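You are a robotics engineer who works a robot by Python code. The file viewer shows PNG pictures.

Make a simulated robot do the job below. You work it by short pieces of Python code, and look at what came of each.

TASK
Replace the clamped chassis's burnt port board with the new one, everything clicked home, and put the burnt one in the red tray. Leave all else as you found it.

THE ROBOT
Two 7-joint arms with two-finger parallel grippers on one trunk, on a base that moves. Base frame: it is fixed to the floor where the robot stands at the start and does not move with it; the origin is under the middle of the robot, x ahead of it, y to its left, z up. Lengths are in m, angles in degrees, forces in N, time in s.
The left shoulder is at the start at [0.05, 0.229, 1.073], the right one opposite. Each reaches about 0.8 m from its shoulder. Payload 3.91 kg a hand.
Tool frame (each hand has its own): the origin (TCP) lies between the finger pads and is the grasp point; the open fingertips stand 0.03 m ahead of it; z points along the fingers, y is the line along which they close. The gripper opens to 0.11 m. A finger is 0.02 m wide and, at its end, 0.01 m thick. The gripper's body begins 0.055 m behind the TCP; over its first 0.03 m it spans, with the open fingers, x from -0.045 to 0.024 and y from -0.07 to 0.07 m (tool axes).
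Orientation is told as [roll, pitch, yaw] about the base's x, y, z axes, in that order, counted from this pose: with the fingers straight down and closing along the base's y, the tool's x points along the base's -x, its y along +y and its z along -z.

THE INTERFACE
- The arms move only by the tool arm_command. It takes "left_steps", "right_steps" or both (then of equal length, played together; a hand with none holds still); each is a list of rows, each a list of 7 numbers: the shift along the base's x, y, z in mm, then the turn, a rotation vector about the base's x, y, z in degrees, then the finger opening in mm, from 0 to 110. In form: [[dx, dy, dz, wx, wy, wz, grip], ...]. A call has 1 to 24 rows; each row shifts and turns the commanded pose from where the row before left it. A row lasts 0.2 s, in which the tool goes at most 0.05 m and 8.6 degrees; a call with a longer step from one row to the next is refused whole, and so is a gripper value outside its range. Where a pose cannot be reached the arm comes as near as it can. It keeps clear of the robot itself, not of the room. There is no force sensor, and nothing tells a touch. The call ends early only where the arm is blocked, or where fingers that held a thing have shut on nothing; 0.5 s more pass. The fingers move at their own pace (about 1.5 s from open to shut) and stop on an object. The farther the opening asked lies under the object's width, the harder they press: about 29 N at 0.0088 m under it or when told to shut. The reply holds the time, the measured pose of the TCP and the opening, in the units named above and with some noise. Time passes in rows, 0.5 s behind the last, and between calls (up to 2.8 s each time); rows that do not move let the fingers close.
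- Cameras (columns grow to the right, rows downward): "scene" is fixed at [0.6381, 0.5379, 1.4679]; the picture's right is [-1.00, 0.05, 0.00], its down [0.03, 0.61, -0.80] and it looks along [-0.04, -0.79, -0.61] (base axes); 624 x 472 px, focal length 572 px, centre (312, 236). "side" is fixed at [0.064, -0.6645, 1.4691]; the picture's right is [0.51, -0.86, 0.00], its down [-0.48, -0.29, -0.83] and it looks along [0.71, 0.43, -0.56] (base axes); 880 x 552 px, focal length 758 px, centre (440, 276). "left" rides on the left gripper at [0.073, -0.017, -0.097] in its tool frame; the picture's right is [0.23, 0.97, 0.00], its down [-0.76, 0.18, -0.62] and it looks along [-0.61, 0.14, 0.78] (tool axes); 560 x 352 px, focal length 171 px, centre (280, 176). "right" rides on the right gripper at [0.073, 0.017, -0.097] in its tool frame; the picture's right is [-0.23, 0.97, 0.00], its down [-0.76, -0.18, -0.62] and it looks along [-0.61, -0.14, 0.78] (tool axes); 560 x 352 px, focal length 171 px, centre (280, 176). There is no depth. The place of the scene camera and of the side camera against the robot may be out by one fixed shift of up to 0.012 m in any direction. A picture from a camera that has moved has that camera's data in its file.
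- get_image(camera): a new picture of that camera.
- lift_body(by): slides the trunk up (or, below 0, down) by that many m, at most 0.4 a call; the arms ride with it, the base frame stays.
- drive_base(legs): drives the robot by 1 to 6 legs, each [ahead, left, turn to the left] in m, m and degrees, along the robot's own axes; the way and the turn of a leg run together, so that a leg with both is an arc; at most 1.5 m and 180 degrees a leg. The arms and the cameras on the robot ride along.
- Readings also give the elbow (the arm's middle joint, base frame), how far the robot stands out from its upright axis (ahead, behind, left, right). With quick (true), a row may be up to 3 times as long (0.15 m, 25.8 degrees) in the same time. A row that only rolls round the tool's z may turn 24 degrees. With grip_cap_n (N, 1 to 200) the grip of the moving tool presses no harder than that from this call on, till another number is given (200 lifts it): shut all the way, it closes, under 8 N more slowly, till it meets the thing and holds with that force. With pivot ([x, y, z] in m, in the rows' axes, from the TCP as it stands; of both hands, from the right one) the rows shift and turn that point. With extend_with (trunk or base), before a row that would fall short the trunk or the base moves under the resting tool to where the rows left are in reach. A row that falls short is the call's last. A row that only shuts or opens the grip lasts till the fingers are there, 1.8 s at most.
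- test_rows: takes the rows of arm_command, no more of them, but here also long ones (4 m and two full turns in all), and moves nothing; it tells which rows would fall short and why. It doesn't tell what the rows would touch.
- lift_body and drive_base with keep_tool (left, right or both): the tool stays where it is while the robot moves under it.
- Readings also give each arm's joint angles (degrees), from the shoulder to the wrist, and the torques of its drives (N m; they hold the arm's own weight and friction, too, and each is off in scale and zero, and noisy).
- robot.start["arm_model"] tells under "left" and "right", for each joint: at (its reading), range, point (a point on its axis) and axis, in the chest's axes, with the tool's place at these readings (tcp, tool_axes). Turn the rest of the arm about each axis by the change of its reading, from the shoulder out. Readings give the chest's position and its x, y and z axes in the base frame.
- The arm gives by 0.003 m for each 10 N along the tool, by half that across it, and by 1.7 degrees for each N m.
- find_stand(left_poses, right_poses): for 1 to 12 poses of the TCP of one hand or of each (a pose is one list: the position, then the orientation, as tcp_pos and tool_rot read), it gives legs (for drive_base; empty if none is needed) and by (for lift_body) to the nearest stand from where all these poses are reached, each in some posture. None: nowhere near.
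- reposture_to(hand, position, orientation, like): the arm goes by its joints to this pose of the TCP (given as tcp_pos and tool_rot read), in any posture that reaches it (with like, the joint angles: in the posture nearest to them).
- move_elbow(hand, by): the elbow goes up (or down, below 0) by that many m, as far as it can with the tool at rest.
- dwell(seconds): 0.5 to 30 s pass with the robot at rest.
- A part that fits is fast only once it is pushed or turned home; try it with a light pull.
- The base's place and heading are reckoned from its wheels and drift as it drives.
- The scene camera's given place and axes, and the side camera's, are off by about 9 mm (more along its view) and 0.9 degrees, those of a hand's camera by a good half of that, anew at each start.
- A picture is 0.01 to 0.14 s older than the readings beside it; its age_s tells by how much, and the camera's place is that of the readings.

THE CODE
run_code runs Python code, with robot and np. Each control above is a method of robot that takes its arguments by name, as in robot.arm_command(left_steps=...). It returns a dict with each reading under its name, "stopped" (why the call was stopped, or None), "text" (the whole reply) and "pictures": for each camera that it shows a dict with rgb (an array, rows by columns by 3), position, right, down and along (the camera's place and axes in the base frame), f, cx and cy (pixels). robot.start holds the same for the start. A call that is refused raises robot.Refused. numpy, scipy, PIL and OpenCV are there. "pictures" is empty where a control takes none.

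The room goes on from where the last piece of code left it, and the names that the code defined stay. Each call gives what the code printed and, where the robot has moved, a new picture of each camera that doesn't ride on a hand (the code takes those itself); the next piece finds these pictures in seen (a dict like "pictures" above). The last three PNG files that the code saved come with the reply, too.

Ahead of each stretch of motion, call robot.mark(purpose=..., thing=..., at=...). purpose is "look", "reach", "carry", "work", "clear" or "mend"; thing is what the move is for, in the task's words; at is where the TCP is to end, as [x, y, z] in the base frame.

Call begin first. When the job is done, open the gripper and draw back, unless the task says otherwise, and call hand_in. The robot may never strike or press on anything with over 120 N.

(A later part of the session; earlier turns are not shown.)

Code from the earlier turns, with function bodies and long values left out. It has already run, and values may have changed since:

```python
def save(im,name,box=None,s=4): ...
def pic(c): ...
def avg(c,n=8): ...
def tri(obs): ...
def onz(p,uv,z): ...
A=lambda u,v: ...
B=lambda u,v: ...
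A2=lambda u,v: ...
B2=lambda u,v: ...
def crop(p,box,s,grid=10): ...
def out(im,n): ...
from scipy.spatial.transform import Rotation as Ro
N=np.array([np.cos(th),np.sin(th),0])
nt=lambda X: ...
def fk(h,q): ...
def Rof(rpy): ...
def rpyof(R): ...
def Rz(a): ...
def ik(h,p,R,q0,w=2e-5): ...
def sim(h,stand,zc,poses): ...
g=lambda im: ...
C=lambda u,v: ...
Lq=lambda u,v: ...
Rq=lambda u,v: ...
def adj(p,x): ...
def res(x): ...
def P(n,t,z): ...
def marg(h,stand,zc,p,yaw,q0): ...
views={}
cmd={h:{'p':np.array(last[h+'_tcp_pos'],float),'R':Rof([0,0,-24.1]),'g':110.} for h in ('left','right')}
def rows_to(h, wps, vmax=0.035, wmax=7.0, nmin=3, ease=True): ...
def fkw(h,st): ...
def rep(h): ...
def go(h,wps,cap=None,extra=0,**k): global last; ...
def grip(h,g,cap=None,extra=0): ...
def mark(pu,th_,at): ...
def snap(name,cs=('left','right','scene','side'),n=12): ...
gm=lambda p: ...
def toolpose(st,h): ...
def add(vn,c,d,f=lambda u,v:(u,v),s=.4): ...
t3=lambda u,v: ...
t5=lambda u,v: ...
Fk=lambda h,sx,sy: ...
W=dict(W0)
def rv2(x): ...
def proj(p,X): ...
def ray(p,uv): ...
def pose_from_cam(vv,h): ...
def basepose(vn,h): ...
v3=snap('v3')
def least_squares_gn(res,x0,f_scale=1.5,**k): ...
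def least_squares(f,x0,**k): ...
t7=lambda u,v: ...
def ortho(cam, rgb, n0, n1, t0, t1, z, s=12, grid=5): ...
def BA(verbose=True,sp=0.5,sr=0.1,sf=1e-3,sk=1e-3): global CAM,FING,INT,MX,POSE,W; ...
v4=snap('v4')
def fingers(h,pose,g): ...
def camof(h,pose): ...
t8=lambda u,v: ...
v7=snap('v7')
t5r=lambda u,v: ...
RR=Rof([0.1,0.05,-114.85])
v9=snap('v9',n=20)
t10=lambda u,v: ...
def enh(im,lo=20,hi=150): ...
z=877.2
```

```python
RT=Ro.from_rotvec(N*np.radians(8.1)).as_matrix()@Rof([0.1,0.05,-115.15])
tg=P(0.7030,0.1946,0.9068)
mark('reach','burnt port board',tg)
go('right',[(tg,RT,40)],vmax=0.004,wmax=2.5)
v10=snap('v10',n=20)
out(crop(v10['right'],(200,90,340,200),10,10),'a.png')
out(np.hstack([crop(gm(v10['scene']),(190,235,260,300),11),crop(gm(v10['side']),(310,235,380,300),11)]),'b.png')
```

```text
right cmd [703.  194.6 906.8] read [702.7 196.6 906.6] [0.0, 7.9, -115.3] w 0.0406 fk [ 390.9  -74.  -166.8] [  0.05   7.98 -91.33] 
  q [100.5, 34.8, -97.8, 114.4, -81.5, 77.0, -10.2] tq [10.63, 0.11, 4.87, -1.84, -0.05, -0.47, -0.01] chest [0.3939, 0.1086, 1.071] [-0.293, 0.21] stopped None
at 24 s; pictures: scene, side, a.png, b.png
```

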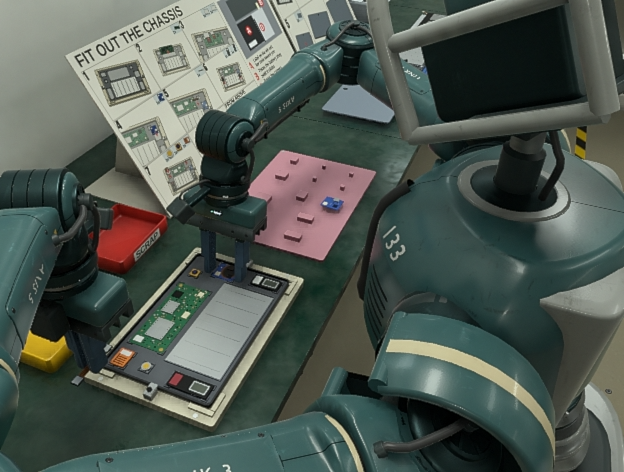

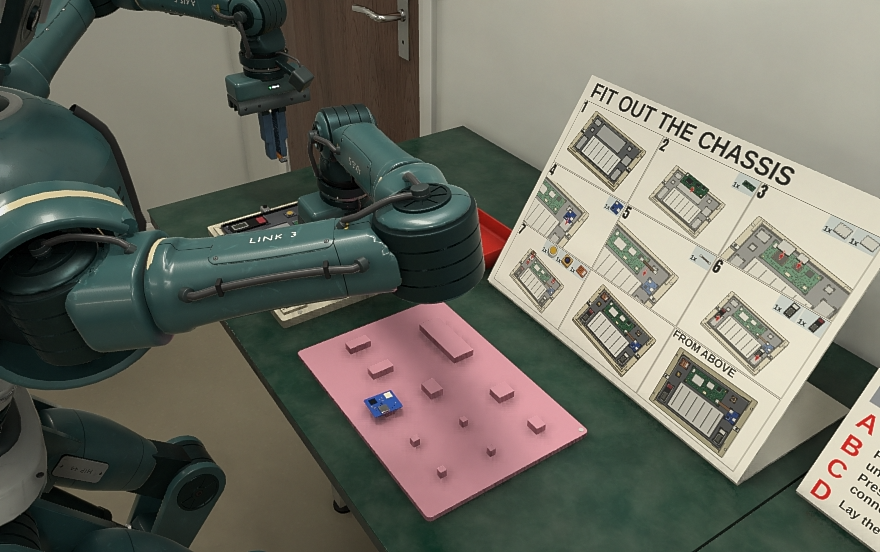

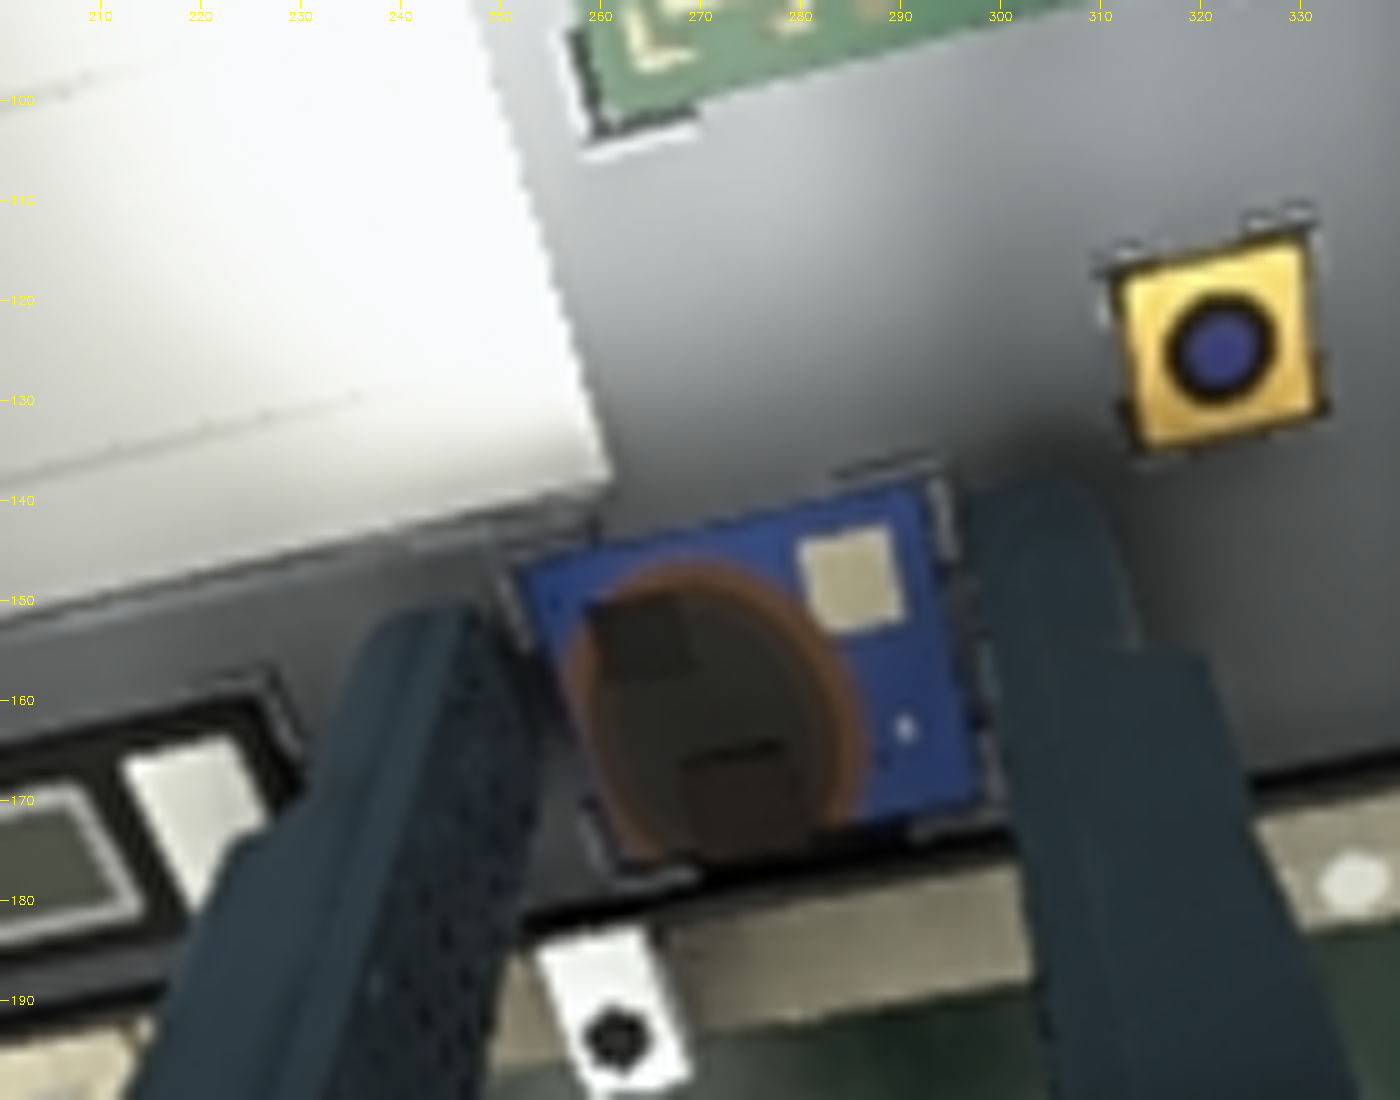

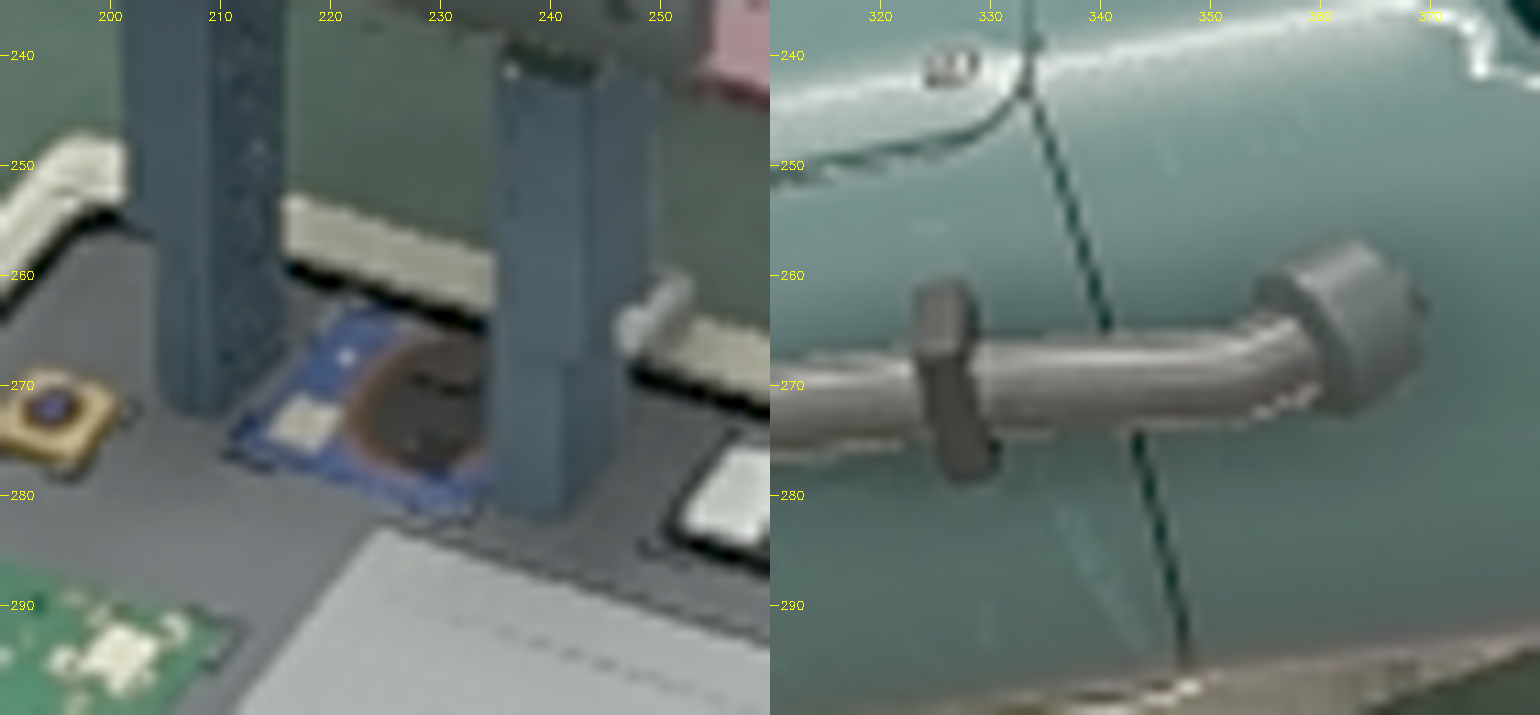

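```python
add('v10','right',{'cam':(1220,349),'batFR':(614,474),'clampR':(617,1039),'dot':(906,727),'sockP':(850,580),'screw':(1354,883)},t10,.3)
add('v9','right',{'screw':(1304,773)},t10,.3);add('v8','right',{'screw':(939,642)},t5r,.3)
W['screw']=onz(CAM[('v9','right')],t10(1304,773),.873)
add('v10','scene',{Fk('right',1,1):(209.9,273.4),Fk('right',1,-1):(235.0,281.7)},s=.5)
BA()
for k in ['plugP','sockP','batFR','dot']:print(k,(nt(W[k])*1000).round(1))
print([ (nt(x)*1000).round(1) for x in fingers('right',POSE[('v10','right')],0.0406)])
out(np.hstack([ortho(CAM[('v10','right')],enh(v10['right']['rgb']),676,730,172,220,877.2,s=16),ortho(CAM['scene'],enh(v10['scene']['rgb']),676,730,172,220,877.2,s=16)]),'a.png')
```

```text
[[ -0.7753  -7.0125  -5.4216   1.2956   1.3223  -0.2483]
 [ -3.5984   1.8782 -11.3791  -0.5238   0.3785   0.4107]
 [-12.2996  -5.2136   5.8693   0.0984  -0.0932   0.3778]
 [  1.0703   5.2572  -1.176   -0.0828   0.3568  -0.0425]] [ 9.6137 29.9999  2.4671 -0.3375] f% [ 0.  0. -0. -0.] k% [ 0. -0. -0.  0.] cost 75.18339051381145
('v1', 'left') [-0.05  0.03  0.4  -0.02  0.02  0.  ] [ 789.1  311.5 1112.3] [  0.01   0.13 -24.14] cmd [ 788.8  310.9 1112.3]
('v1', 'right') [-0.27  0.03 -0.2   0.07  0.02 -0.07] [ 616.   -20.7 1104.8] [  0.04  -0.08 -24.06] cmd [ 615.5  -20.4 1104.5]
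('v10', 'right') [-0.61 -0.34  0.13 -0.    0.02  0.03] [703.  195.5 906.6] [   0.      7.94 -115.24] cmd [703.  194.6 906.8]
('v2', 'left') [-0.57 -0.1  -0.08  0.   -0.01  0.03] [715.6 246.1 990.6] [-0.14 -0.03 65.07] cmd [715. 245. 990.]
('v2', 'right') [ 0.46 -0.03  0.15  0.01 -0.01  0.  ] [ 615.9  -20.2 1105.1] [  0.03   0.01 -24.01] cmd [ 615.5  -20.4 1104.5]
('v3', 'left') [ 0.41  0.66  0.41  0.03 -0.01  0.01] [713.8 230.7 921.6] [-0.1  -0.05 64.99] cmd [713.5 229.  922. ]
('v4', 'left') [ 0.41  1.16 -0.7   0.02 -0.02 -0.01] [714.  227.3 906.7] [-0.19 -0.12 65.13] cmd [713.3 226.3 906.8]
('v8', 'right') [ 0.51 -0.42 -0.02 -0.02  0.02 -0.01] [703.  187.  990.3] [  -0.12   -0.08 -115.2 ] cmd [703. 187. 990.]
('v9', 'right') [-0.3  -0.42 -0.12 -0.01 -0.   -0.02] [704.5 195.5 915. ] [  -0.16   -0.02 -114.71] cmd [703.6 195.5 916. ]
big ('v3', 'left', 'batFR') [0.2903 0.7278]
big ('v4', 'scene', ('F', 'left', 1, -1)) [-0.1597 -1.3127]
big ('v4', 'side', ('F', 'left', 1, -1)) [ 0.3793 -1.1726]
big ('v9', 'right', ('F', 'right', 1, -1)) [-0.9092 -0.5085]
plugP [713.6 203.4 880. ]
sockP [713.8 203.8 877.7]
batFR [696.2 216.1 875.7]
dot [715.4 189.1 877.9]
[array([724.7, 209.1, 878.3]), array([681.5, 209.4, 878.3]), array([724.6, 189.9, 875.6]), array([681.4, 190.2, 875.6])]
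at 24 s; pictures: a.png
```

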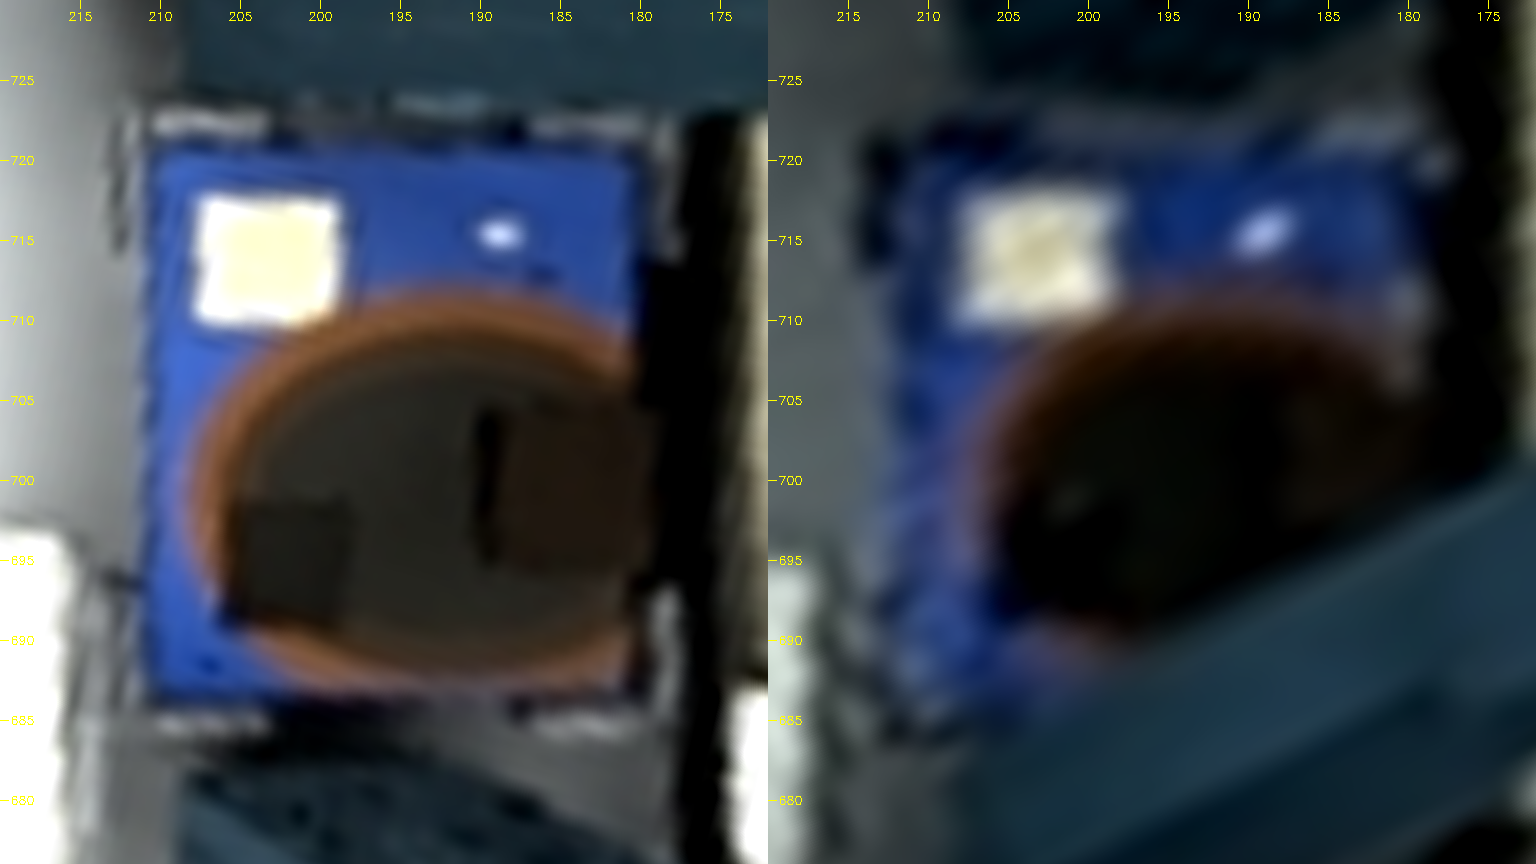

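```python
RT=Rz(0.2)@RT
tg=P(0.7036,0.1939,0.9065)
rows,new=rows_to('right',[(tg,RT,40)],nmin=1,ease=False)
rows+=[[0,0,0,0,0,0,0]]*3
last=robot.arm_command(right_steps=rows,grip_cap_n=15);new['g']=0;cmd['right']=new;rep('right');print(last['left_gripper_width'])
v11=snap('v11',n=20)
out(crop(v11['right'],(200,90,340,200),10,10),'a.png')
out(crop(gm(v11['scene']),(190,235,260,300),11),'b.png')
```

```text
right cmd [703.6 193.9 906.5] read [703.9 194.8 906.2] [0.0, 8.1, -114.8] w 0.0376 fk [ 391.2  -74.7 -166.7] [ -0.07   8.14 -90.85] 
  q [100.4, 35.0, -97.7, 114.3, -81.3, 77.0, -11.0] tq [11.92, 0.53, 5.14, -1.93, -0.25, 0.35, -0.03] chest [0.394, 0.1088, 1.071] [-0.293, 0.21] stopped None
0.0059
at 25 s; pictures: scene, side, a.png, b.png
```

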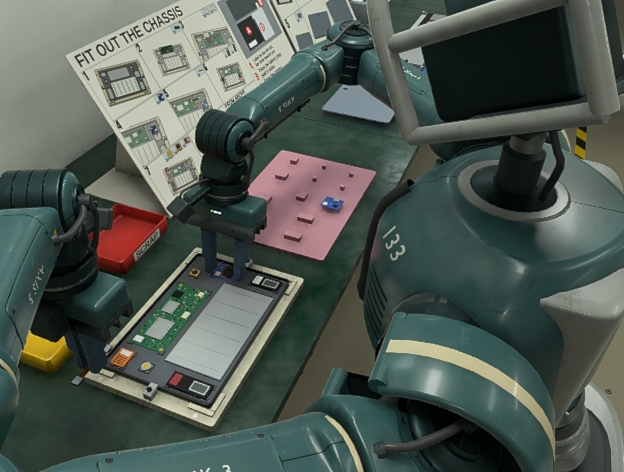

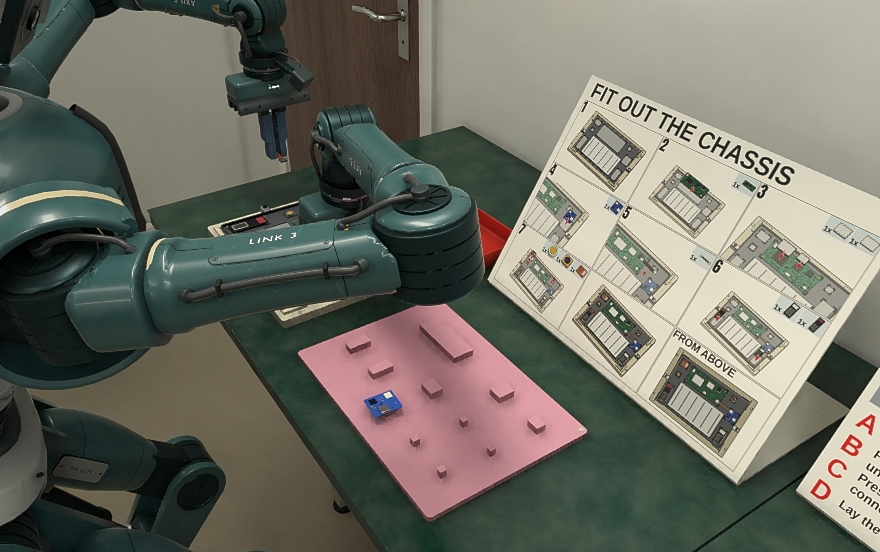

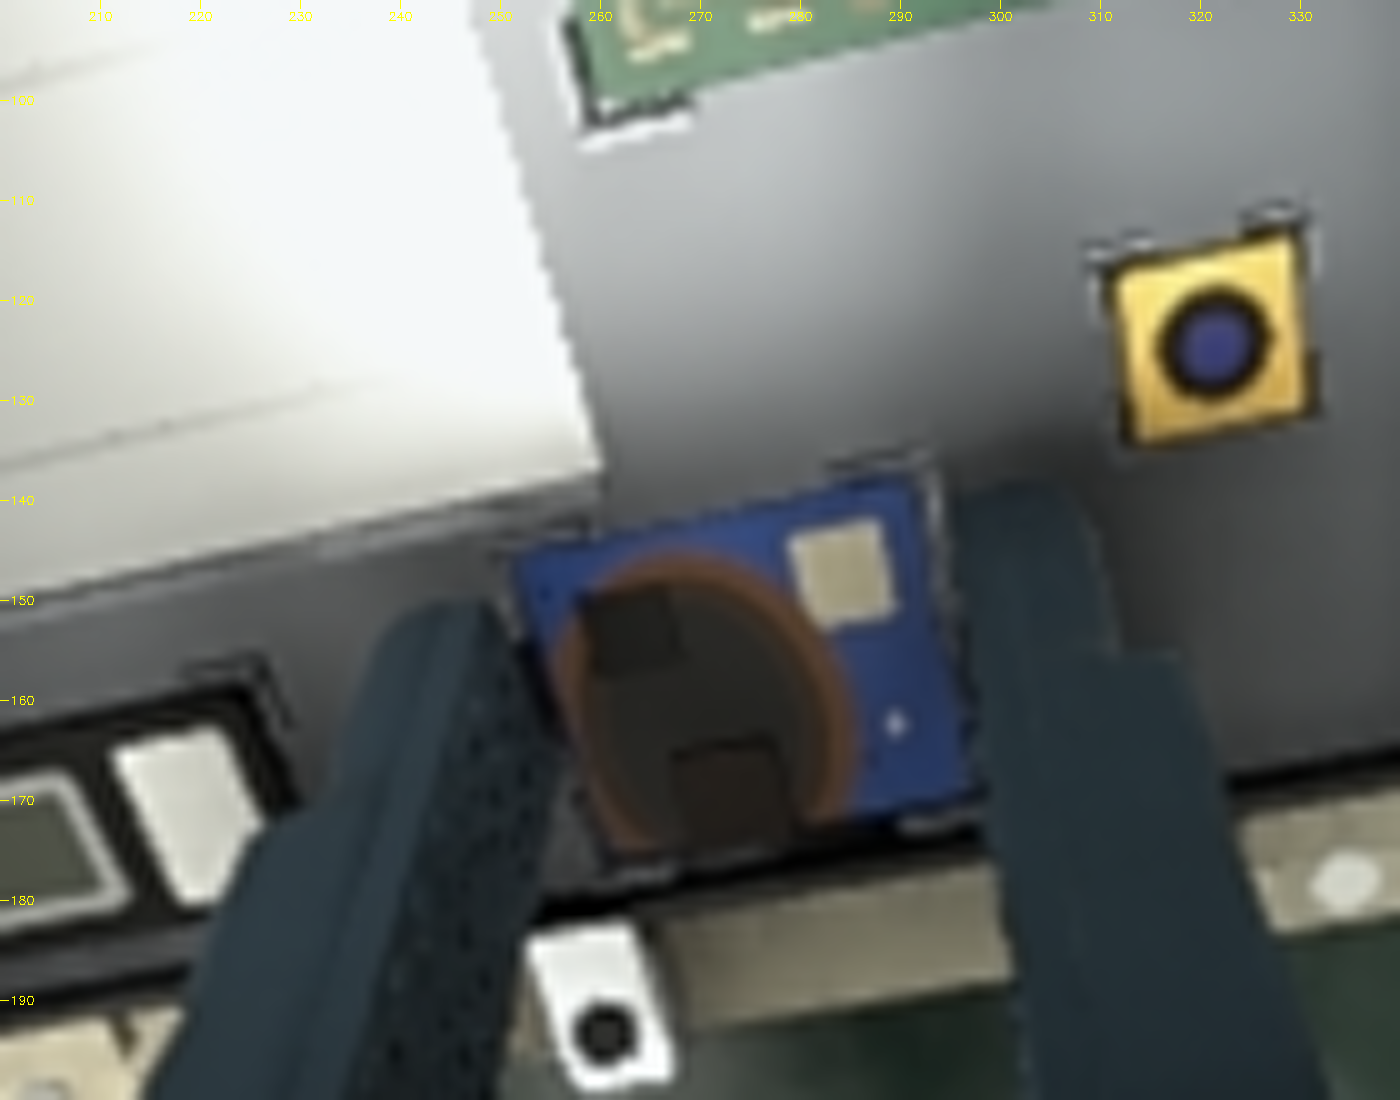

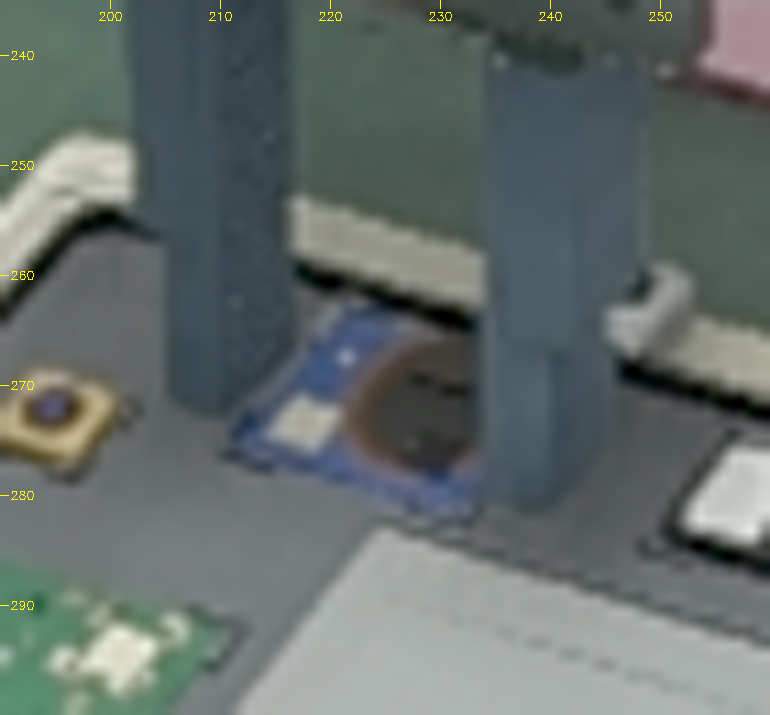

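```python
add('v11','right',{'cam':(1213.5,343),'batFR':(605,468),'clampR':(605,1032),'dot':(896,722),'sockP':(841,573),'screw':(1345,880)},t10,.3)
BA(verbose=False)
for vn in ('v10','v11'):
    print(nt(POSE[(vn,'right')][0])*1000,rpyof(POSE[(vn,'right')][1]),[ (nt(x)*1000).round(1) for x in fingers('right',POSE[(vn,'right')],views[vn]['st']['right_gripper_width'])])
# heights of the guides: compare the fixed cameras' views of the main board's and port board's guides
ims=[]
for cam,rgb in [(CAM['side'],enh(v7['side']['rgb'],10,190)),(CAM['scene'],enh(v7['scene']['rgb'])),(CAM[('v3','left')],enh(v3['left']['rgb'],10,190)),(CAM[('v9','right')],enh(v9['right']['rgb'],10,190))]:
    ims.append(ortho(cam,rgb,655,730,172,260,875.5,s=8))
out(np.vstack([np.hstack(ims[:2]),np.hstack(ims[2:])]),'a.png')
```

```text
[703.0794 195.5927 906.5809] [   0.0053    7.9404 -115.2398] [array([724.8, 209.2, 878.2]), array([681.6, 209.5, 878.2]), array([724.6, 190. , 875.5]), array([681.4, 190.3, 875.5])]
[703.7667 194.6695 906.5424] [  -0.0477    8.0815 -114.7702] [array([723.8, 208.5, 878.2]), array([683.6, 208.5, 878.2]), array([723.8, 189.3, 875.5]), array([683.6, 189.3, 875.5])]
at 25 s; pictures: a.png
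```

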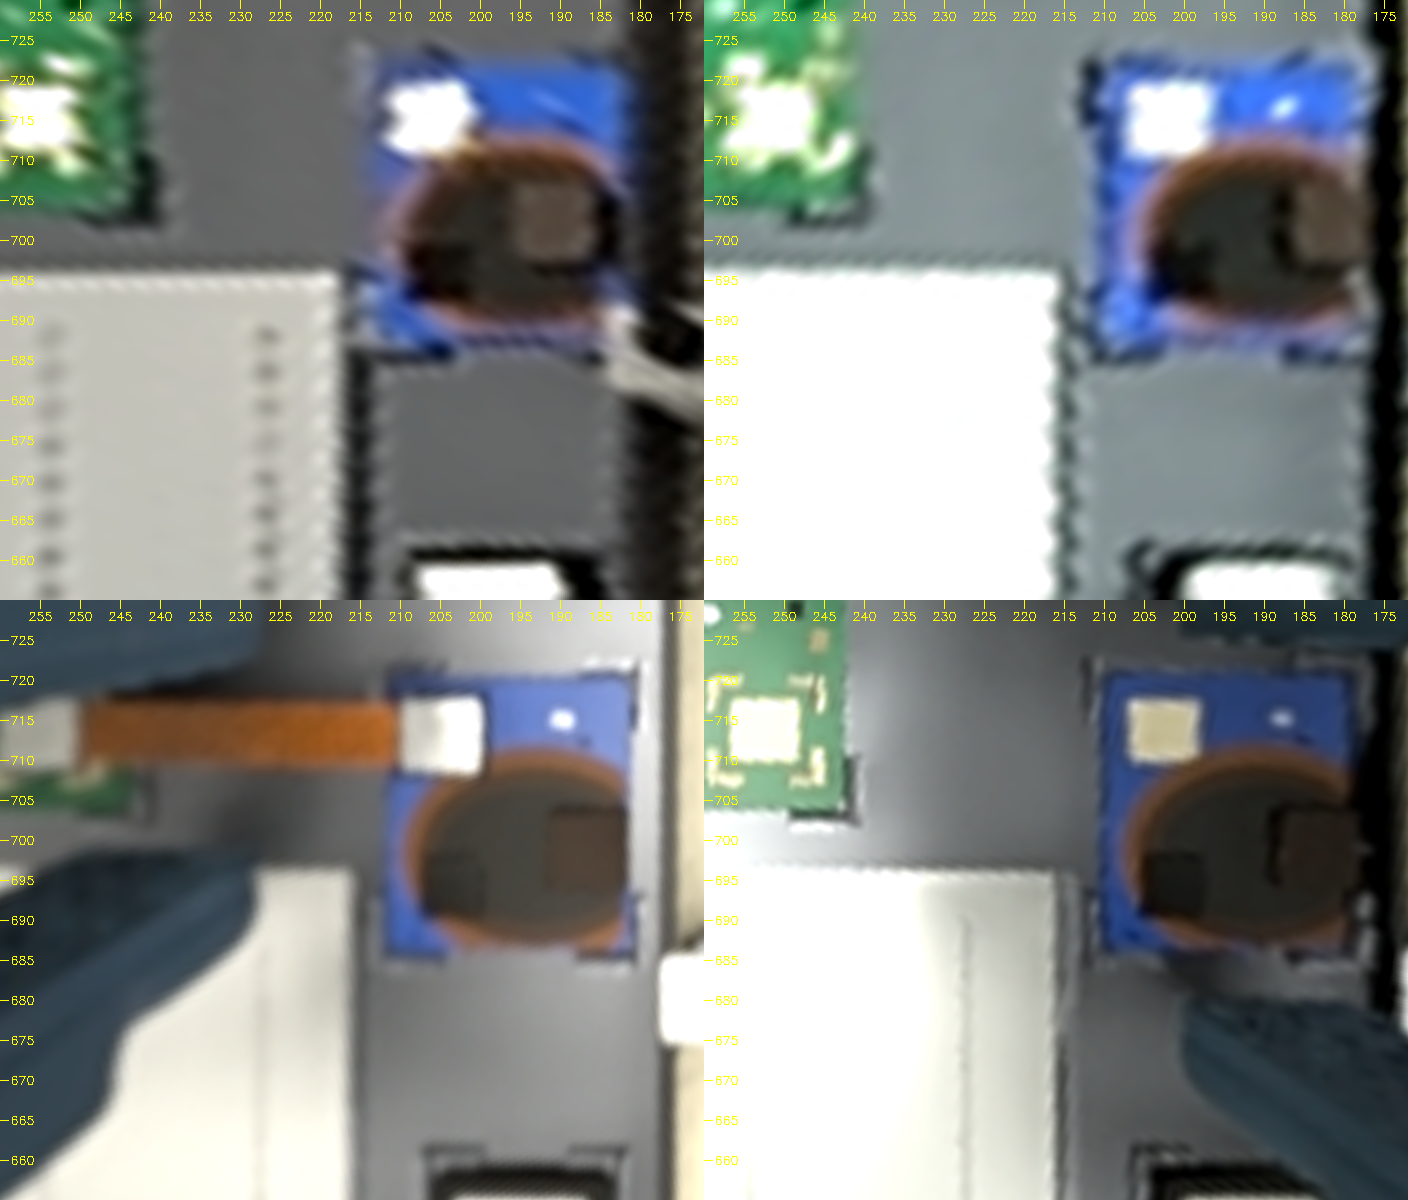

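```python
RT=Ro.from_rotvec(N*np.radians(8.0)).as_matrix()@Rz(-0.1)@RT
tg=P(0.7038,0.1912,0.9068)
mark('mend','burnt port board',tg)
rows,new=rows_to('right',[(tg,RT,41)],wmax=3)
rows=[[0,0,0,0,0,0,41]]+rows+[[0,0,0,0,0,0,41]]+[[0,0,0,0,0,0,0]]*3
last=robot.arm_command(right_steps=rows,grip_cap_n=15);new['g']=0;cmd['right']=new;rep('right');print(last['left_gripper_width'])
v12=snap('v12',n=20)
out(crop(v12['right'],(200,90,340,200),10,10),'a.png')
out(crop(gm(v12['scene']),(190,235,260,300),11),'b.png')
```

```text
right cmd [703.8 191.2 906.8] read [704.7 192.1 907.4] [-0.2, 16.2, -114.7] w 0.0333 fk [ 391.   -77.3 -166.6] [ -0.28  16.12 -90.83] 
  q [98.7, 40.4, -96.9, 116.4, -80.3, 70.4, -14.7] tq [11.81, -0.61, 5.68, -2.11, -0.29, -0.78, 0.08] chest [0.3938, 0.1086, 1.0712] [-0.293, 0.21] stopped None
0.0059
at 28 s; pictures: scene, side, a.png, b.png
```

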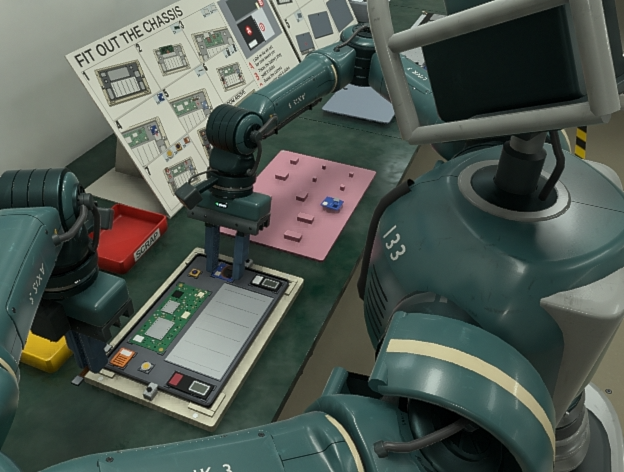

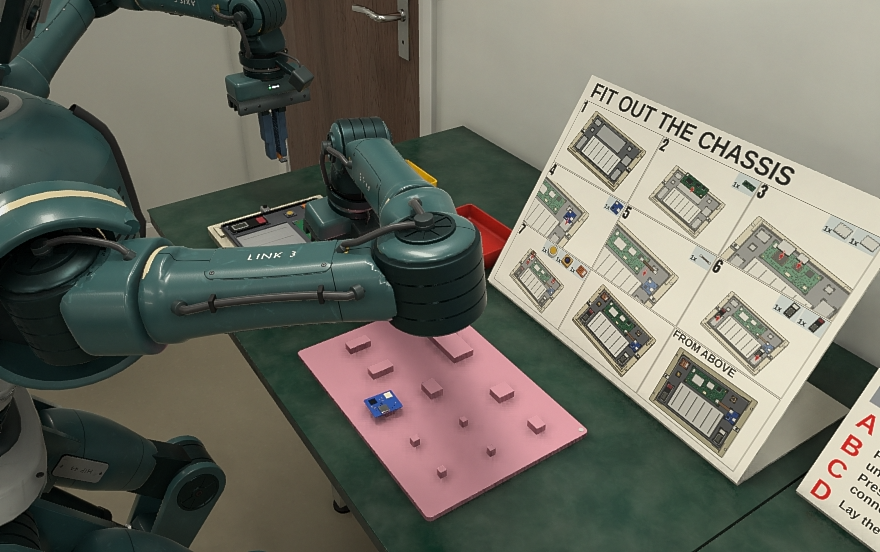

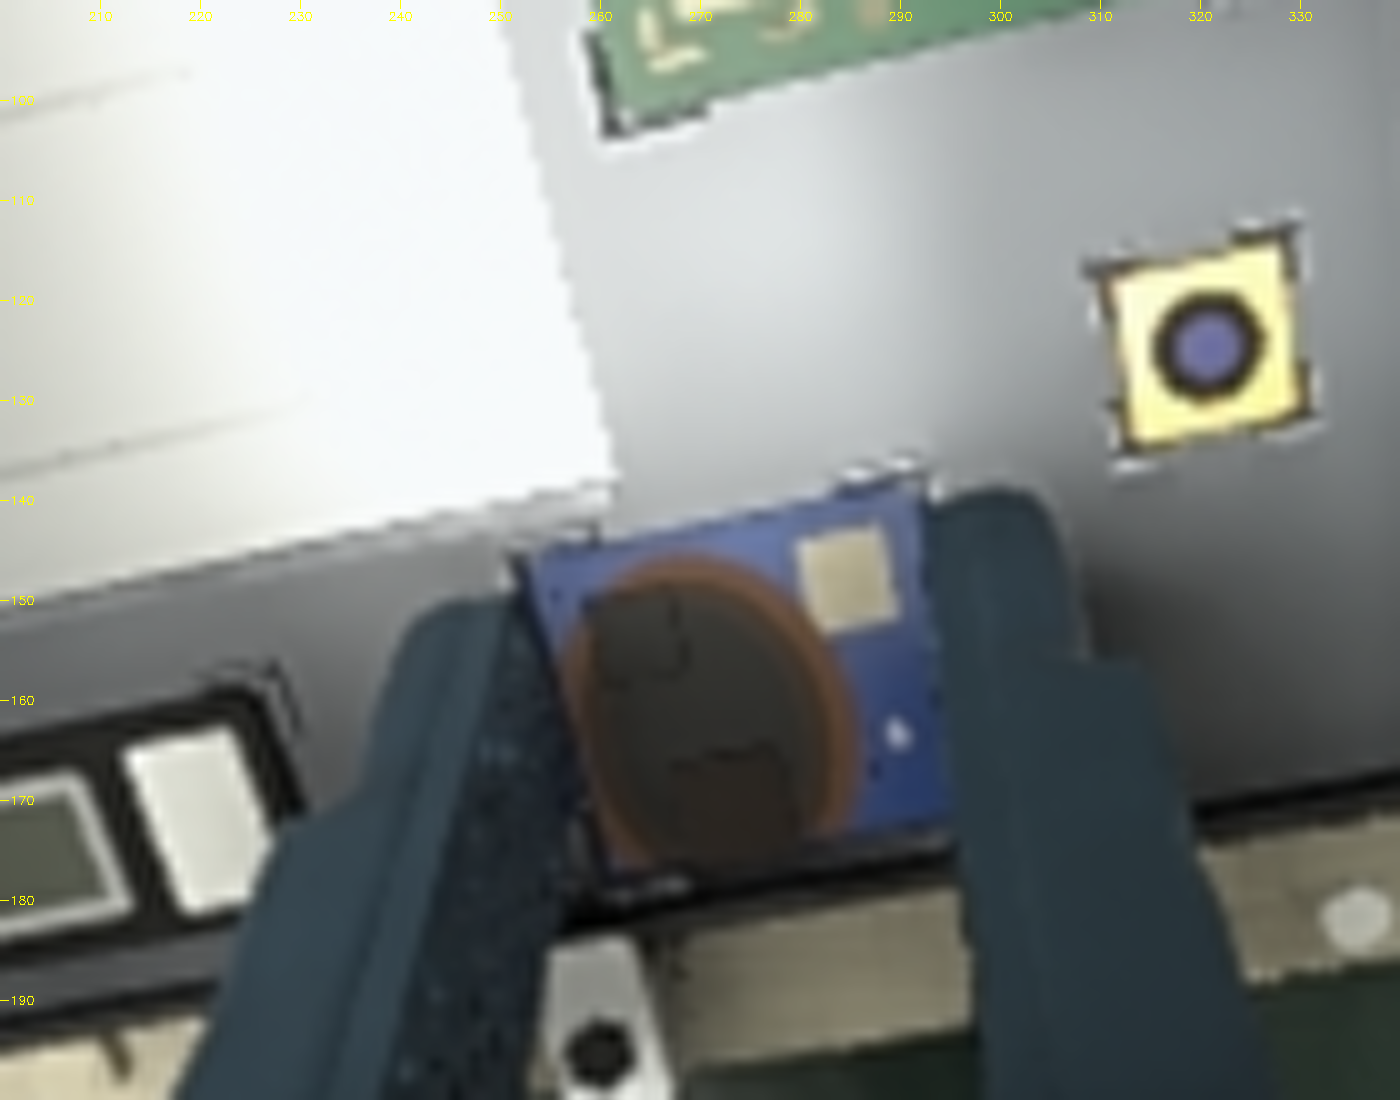

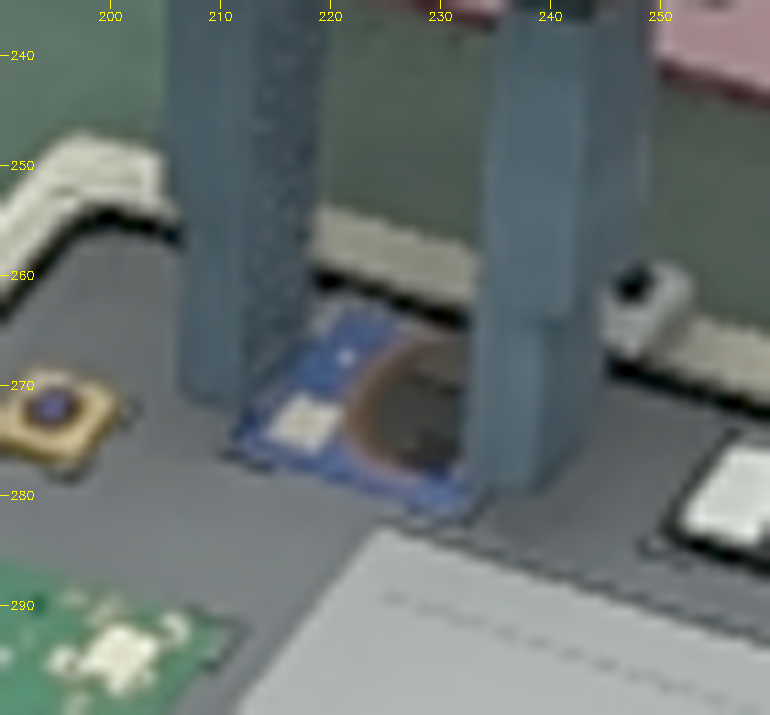

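```python
board_home=dict(cmd['right'])
tg=cmd['right']['p']+[0,0,0.014]
mark('work','burnt port board',tg)
go('right',[(tg,None,0)],vmax=0.0022)
v13=snap('v13',n=20)
out(crop(v13['right'],(200,90,340,200),10,10),'a.png')
out(crop(gm(v13['scene']),(190,235,260,300),11),'b.png')
```

```text
right cmd [703.8 191.2 920.8] read [704.4 190.8 914.5] [-0.2, 16.2, -114.9] w 0.0155 fk [ 391.4  -77.4 -159.2] [ -0.27  16.22 -90.94] 
  q [99.3, 40.5, -96.2, 116.3, -79.4, 71.1, -14.7] tq [11.8, 0.02, 5.59, -0.9, 0.11, -0.3, 0.01] chest [0.394, 0.1086, 1.0712] [-0.293, 0.21] stopped stopped in row 5 (right hand): the held thing left the tool; the commanded pose is now the measured one
clock: 29.1
left_tcp_pos: [0.8495, 0.1089, 0.9759]
left_tool_rot: [-0.2, -0.1, 65.2]
left_gripper_width: 0.0059
left_joint angles: [117.3, 46.2, -106.1, 110.8, -71.4, 87.3, -29.3]
left_joint torques: [10.13, -0.8, 6.1, -2.2, 0.06, -0.32, 0.24]
left_elbow: [0.8076, 0.408, 1.1749]
right_tcp_pos: [0.7195, -0.1223, 0.9145]
right_tool_rot: [-0.2, 16.2, -114.9]
right_gripper_width: 0.0155
right_joint angles: [99.3, 40.5, -96.2, 116.3, -79.4, 71.1, -14.7]
right_joint torques: [11.8, 0.02, 5.59, -0.9, 0.11, -0.3, 0.01]
right_elbow: [0.4962, -0.3904, 1.112]
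right joints allow a turn about the tool's z of: [190.0, -150.0]
trunk travel left (down, up): [-0.293, 0.21]
robot x, y, heading: [0.396, 0.1088, -23.8]
stands out: [0.472, 0.295, 0.505, 0.476]
chest position: [0.394, 0.1086, 1.0712]
chest axes: [[0.9135, -0.4068, 0.0], [0.4068, 0.9135, 0.0], [0.0, 0.0, 1.0]]
stopped in row 5 (right hand): the held thing left the tool; the commanded pose is now the measured one
at 29 s; pictures: scene, side, a.png, b.png
```

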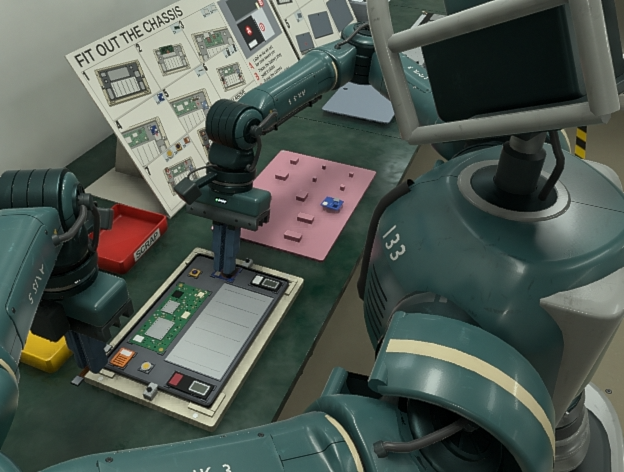

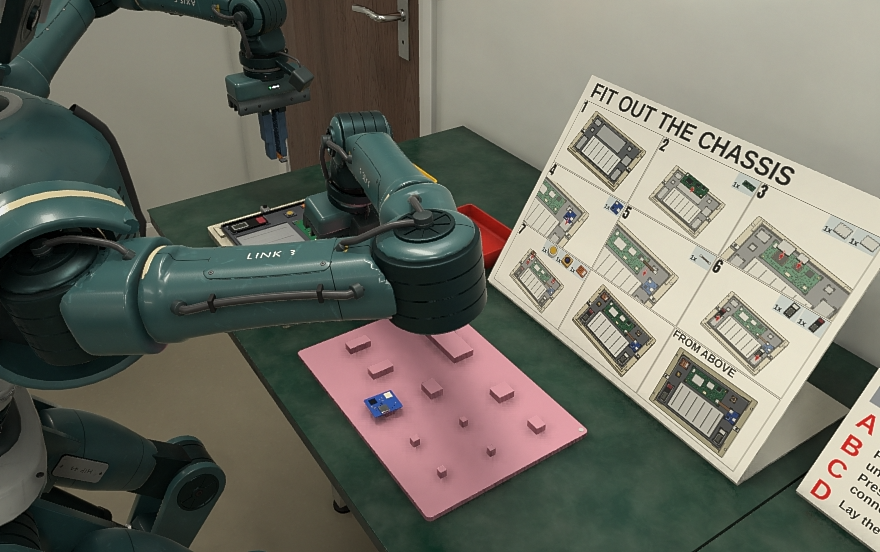

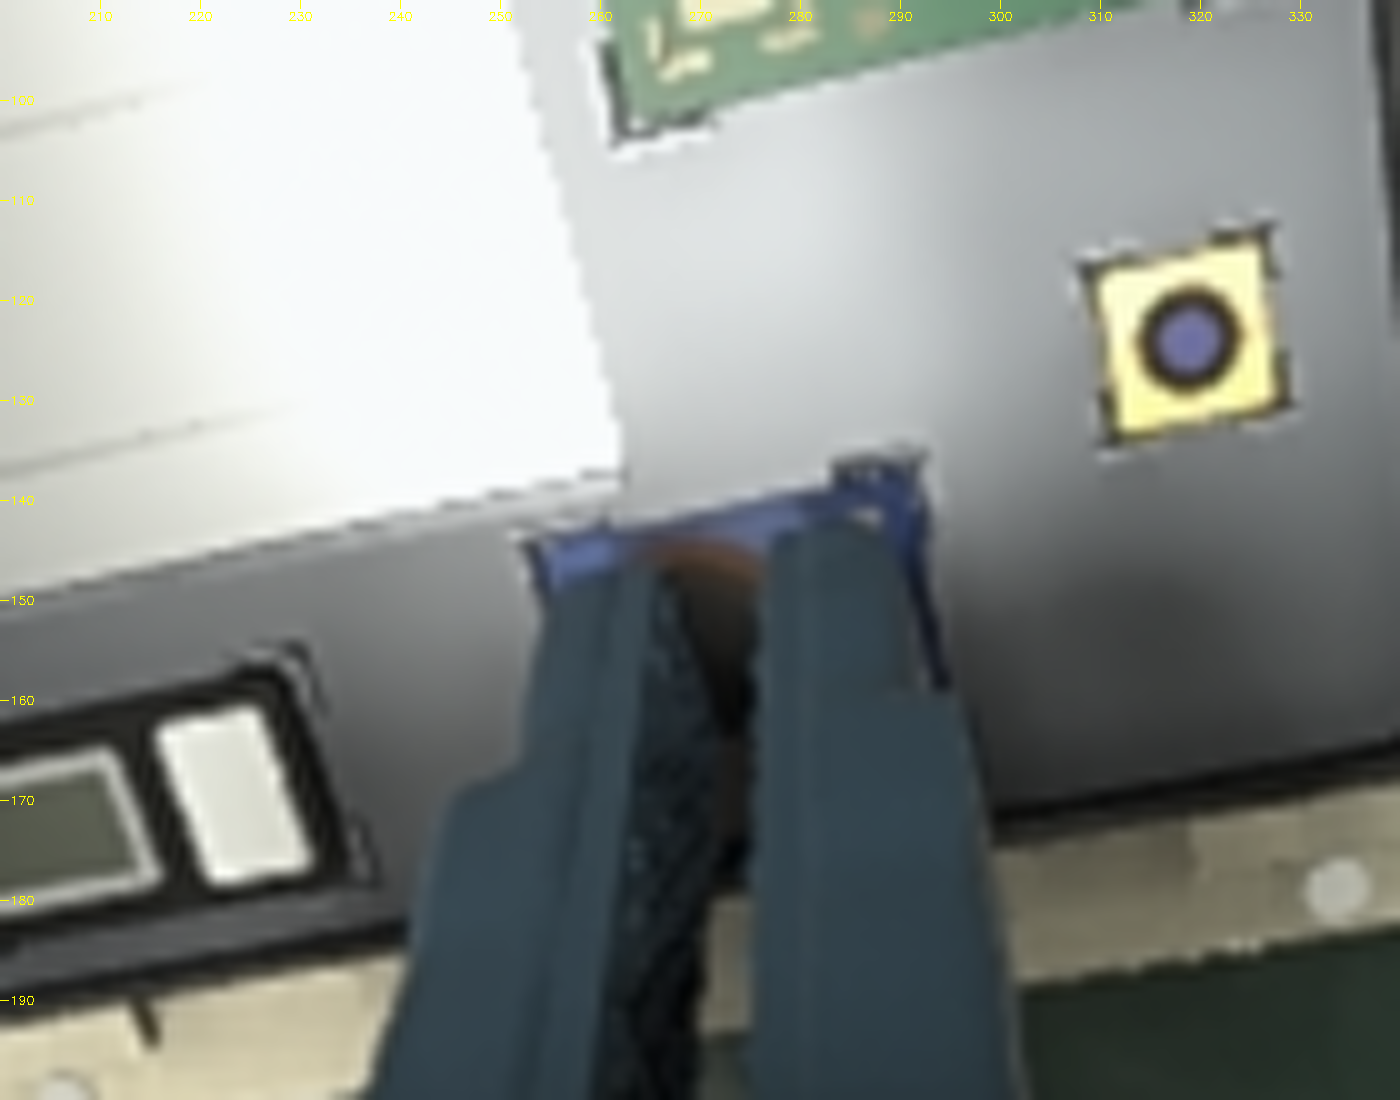

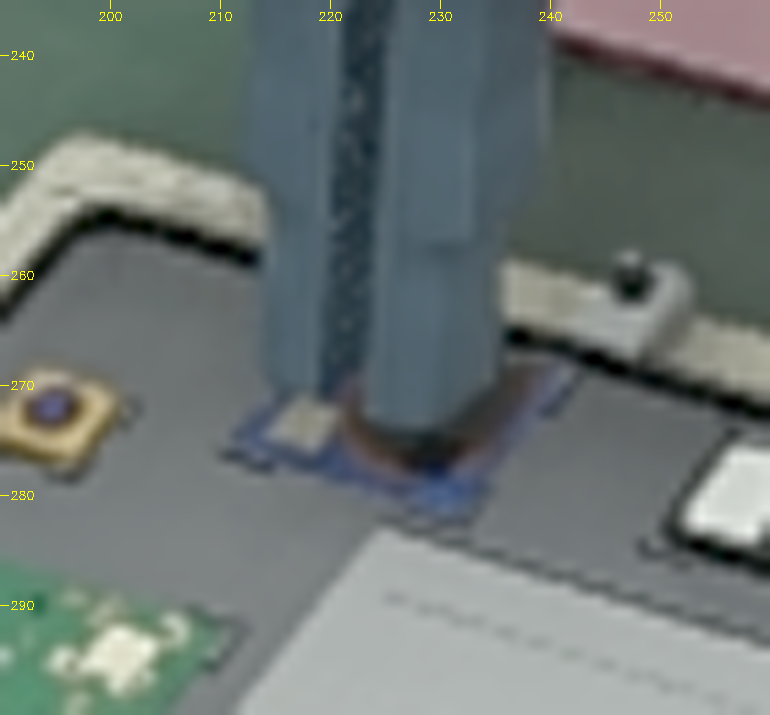

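```python
add('v12','right',{'cam':(1208,346),'clampR':(601,1054),'dot':(898,734),'sockP':(847,579.5),'screw':(1358,918),'white':(206,820)},t10,.3)
add('v13','right',{'cam':(1189,339),'screw':(1338,888),'white':(235,796)},t10,.3)
add('v12','scene',{Fk('right',1,1):(211.7,272.2),Fk('right',1,-1):(232.6,279.0)},s=.5)
BA(verbose=False)
for vn in ('v10','v11','v12','v13'):
    print(nt(POSE[(vn,'right')][0])*1000,rpyof(POSE[(vn,'right')][1]),[ (nt(x)*1000).round(1) for x in fingers('right',POSE[(vn,'right')],views[vn]['st']['right_gripper_width'])])
for k in ['plugP','sockP','batFR','dot']:print(k,(nt(W[k])*1000).round(1))
out(np.hstack([crop(gm(v7['scene']),(205,255,250,290),16),crop(gm(v13['scene']),(205,255,250,290),16)]),'a.png')
out(np.hstack([crop(v7['side'],(355,380,410,430),16),crop(v7['scene'],(310,180,355,230),16)]),'b.png')
```

```text
[703.175  195.5488 906.6264] [   0.0086    7.9377 -115.237 ] [array([724.9, 209.1, 878.3]), array([681.7, 209.5, 878.3]), array([724.7, 189.9, 875.6]), array([681.5, 190.3, 875.6])]
[703.8626 194.6294 906.6035] [  -0.0445    8.0792 -114.7675] [array([723.9, 208.5, 878.2]), array([683.7, 208.4, 878.3]), array([723.9, 189.3, 875.5]), array([683.7, 189.2, 875.6])]
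[703.8948 191.7074 907.2153] [  -0.235    16.1048 -114.7426] [array([721.7, 209.4, 881. ]), array([685.8, 209.3, 881.2]), array([721.7, 190.7, 875.6]), array([685.8, 190.7, 875.8])]
[704.2067 191.7981 914.6206] [  -0.2479   16.2326 -114.9208] [array([713.2, 209.5, 888.5]), array([695.1, 209.5, 888.6]), array([713.1, 190.9, 883.1]), array([695. , 190.9, 883.1])]
plugP [713.7 203.5 879.9]
sockP [713.9 203.7 877.6]
batFR [696.3 216.1 875.6]
dot [715.5 189.2 877.8]
at 29 s; pictures: a.png, b.png
```

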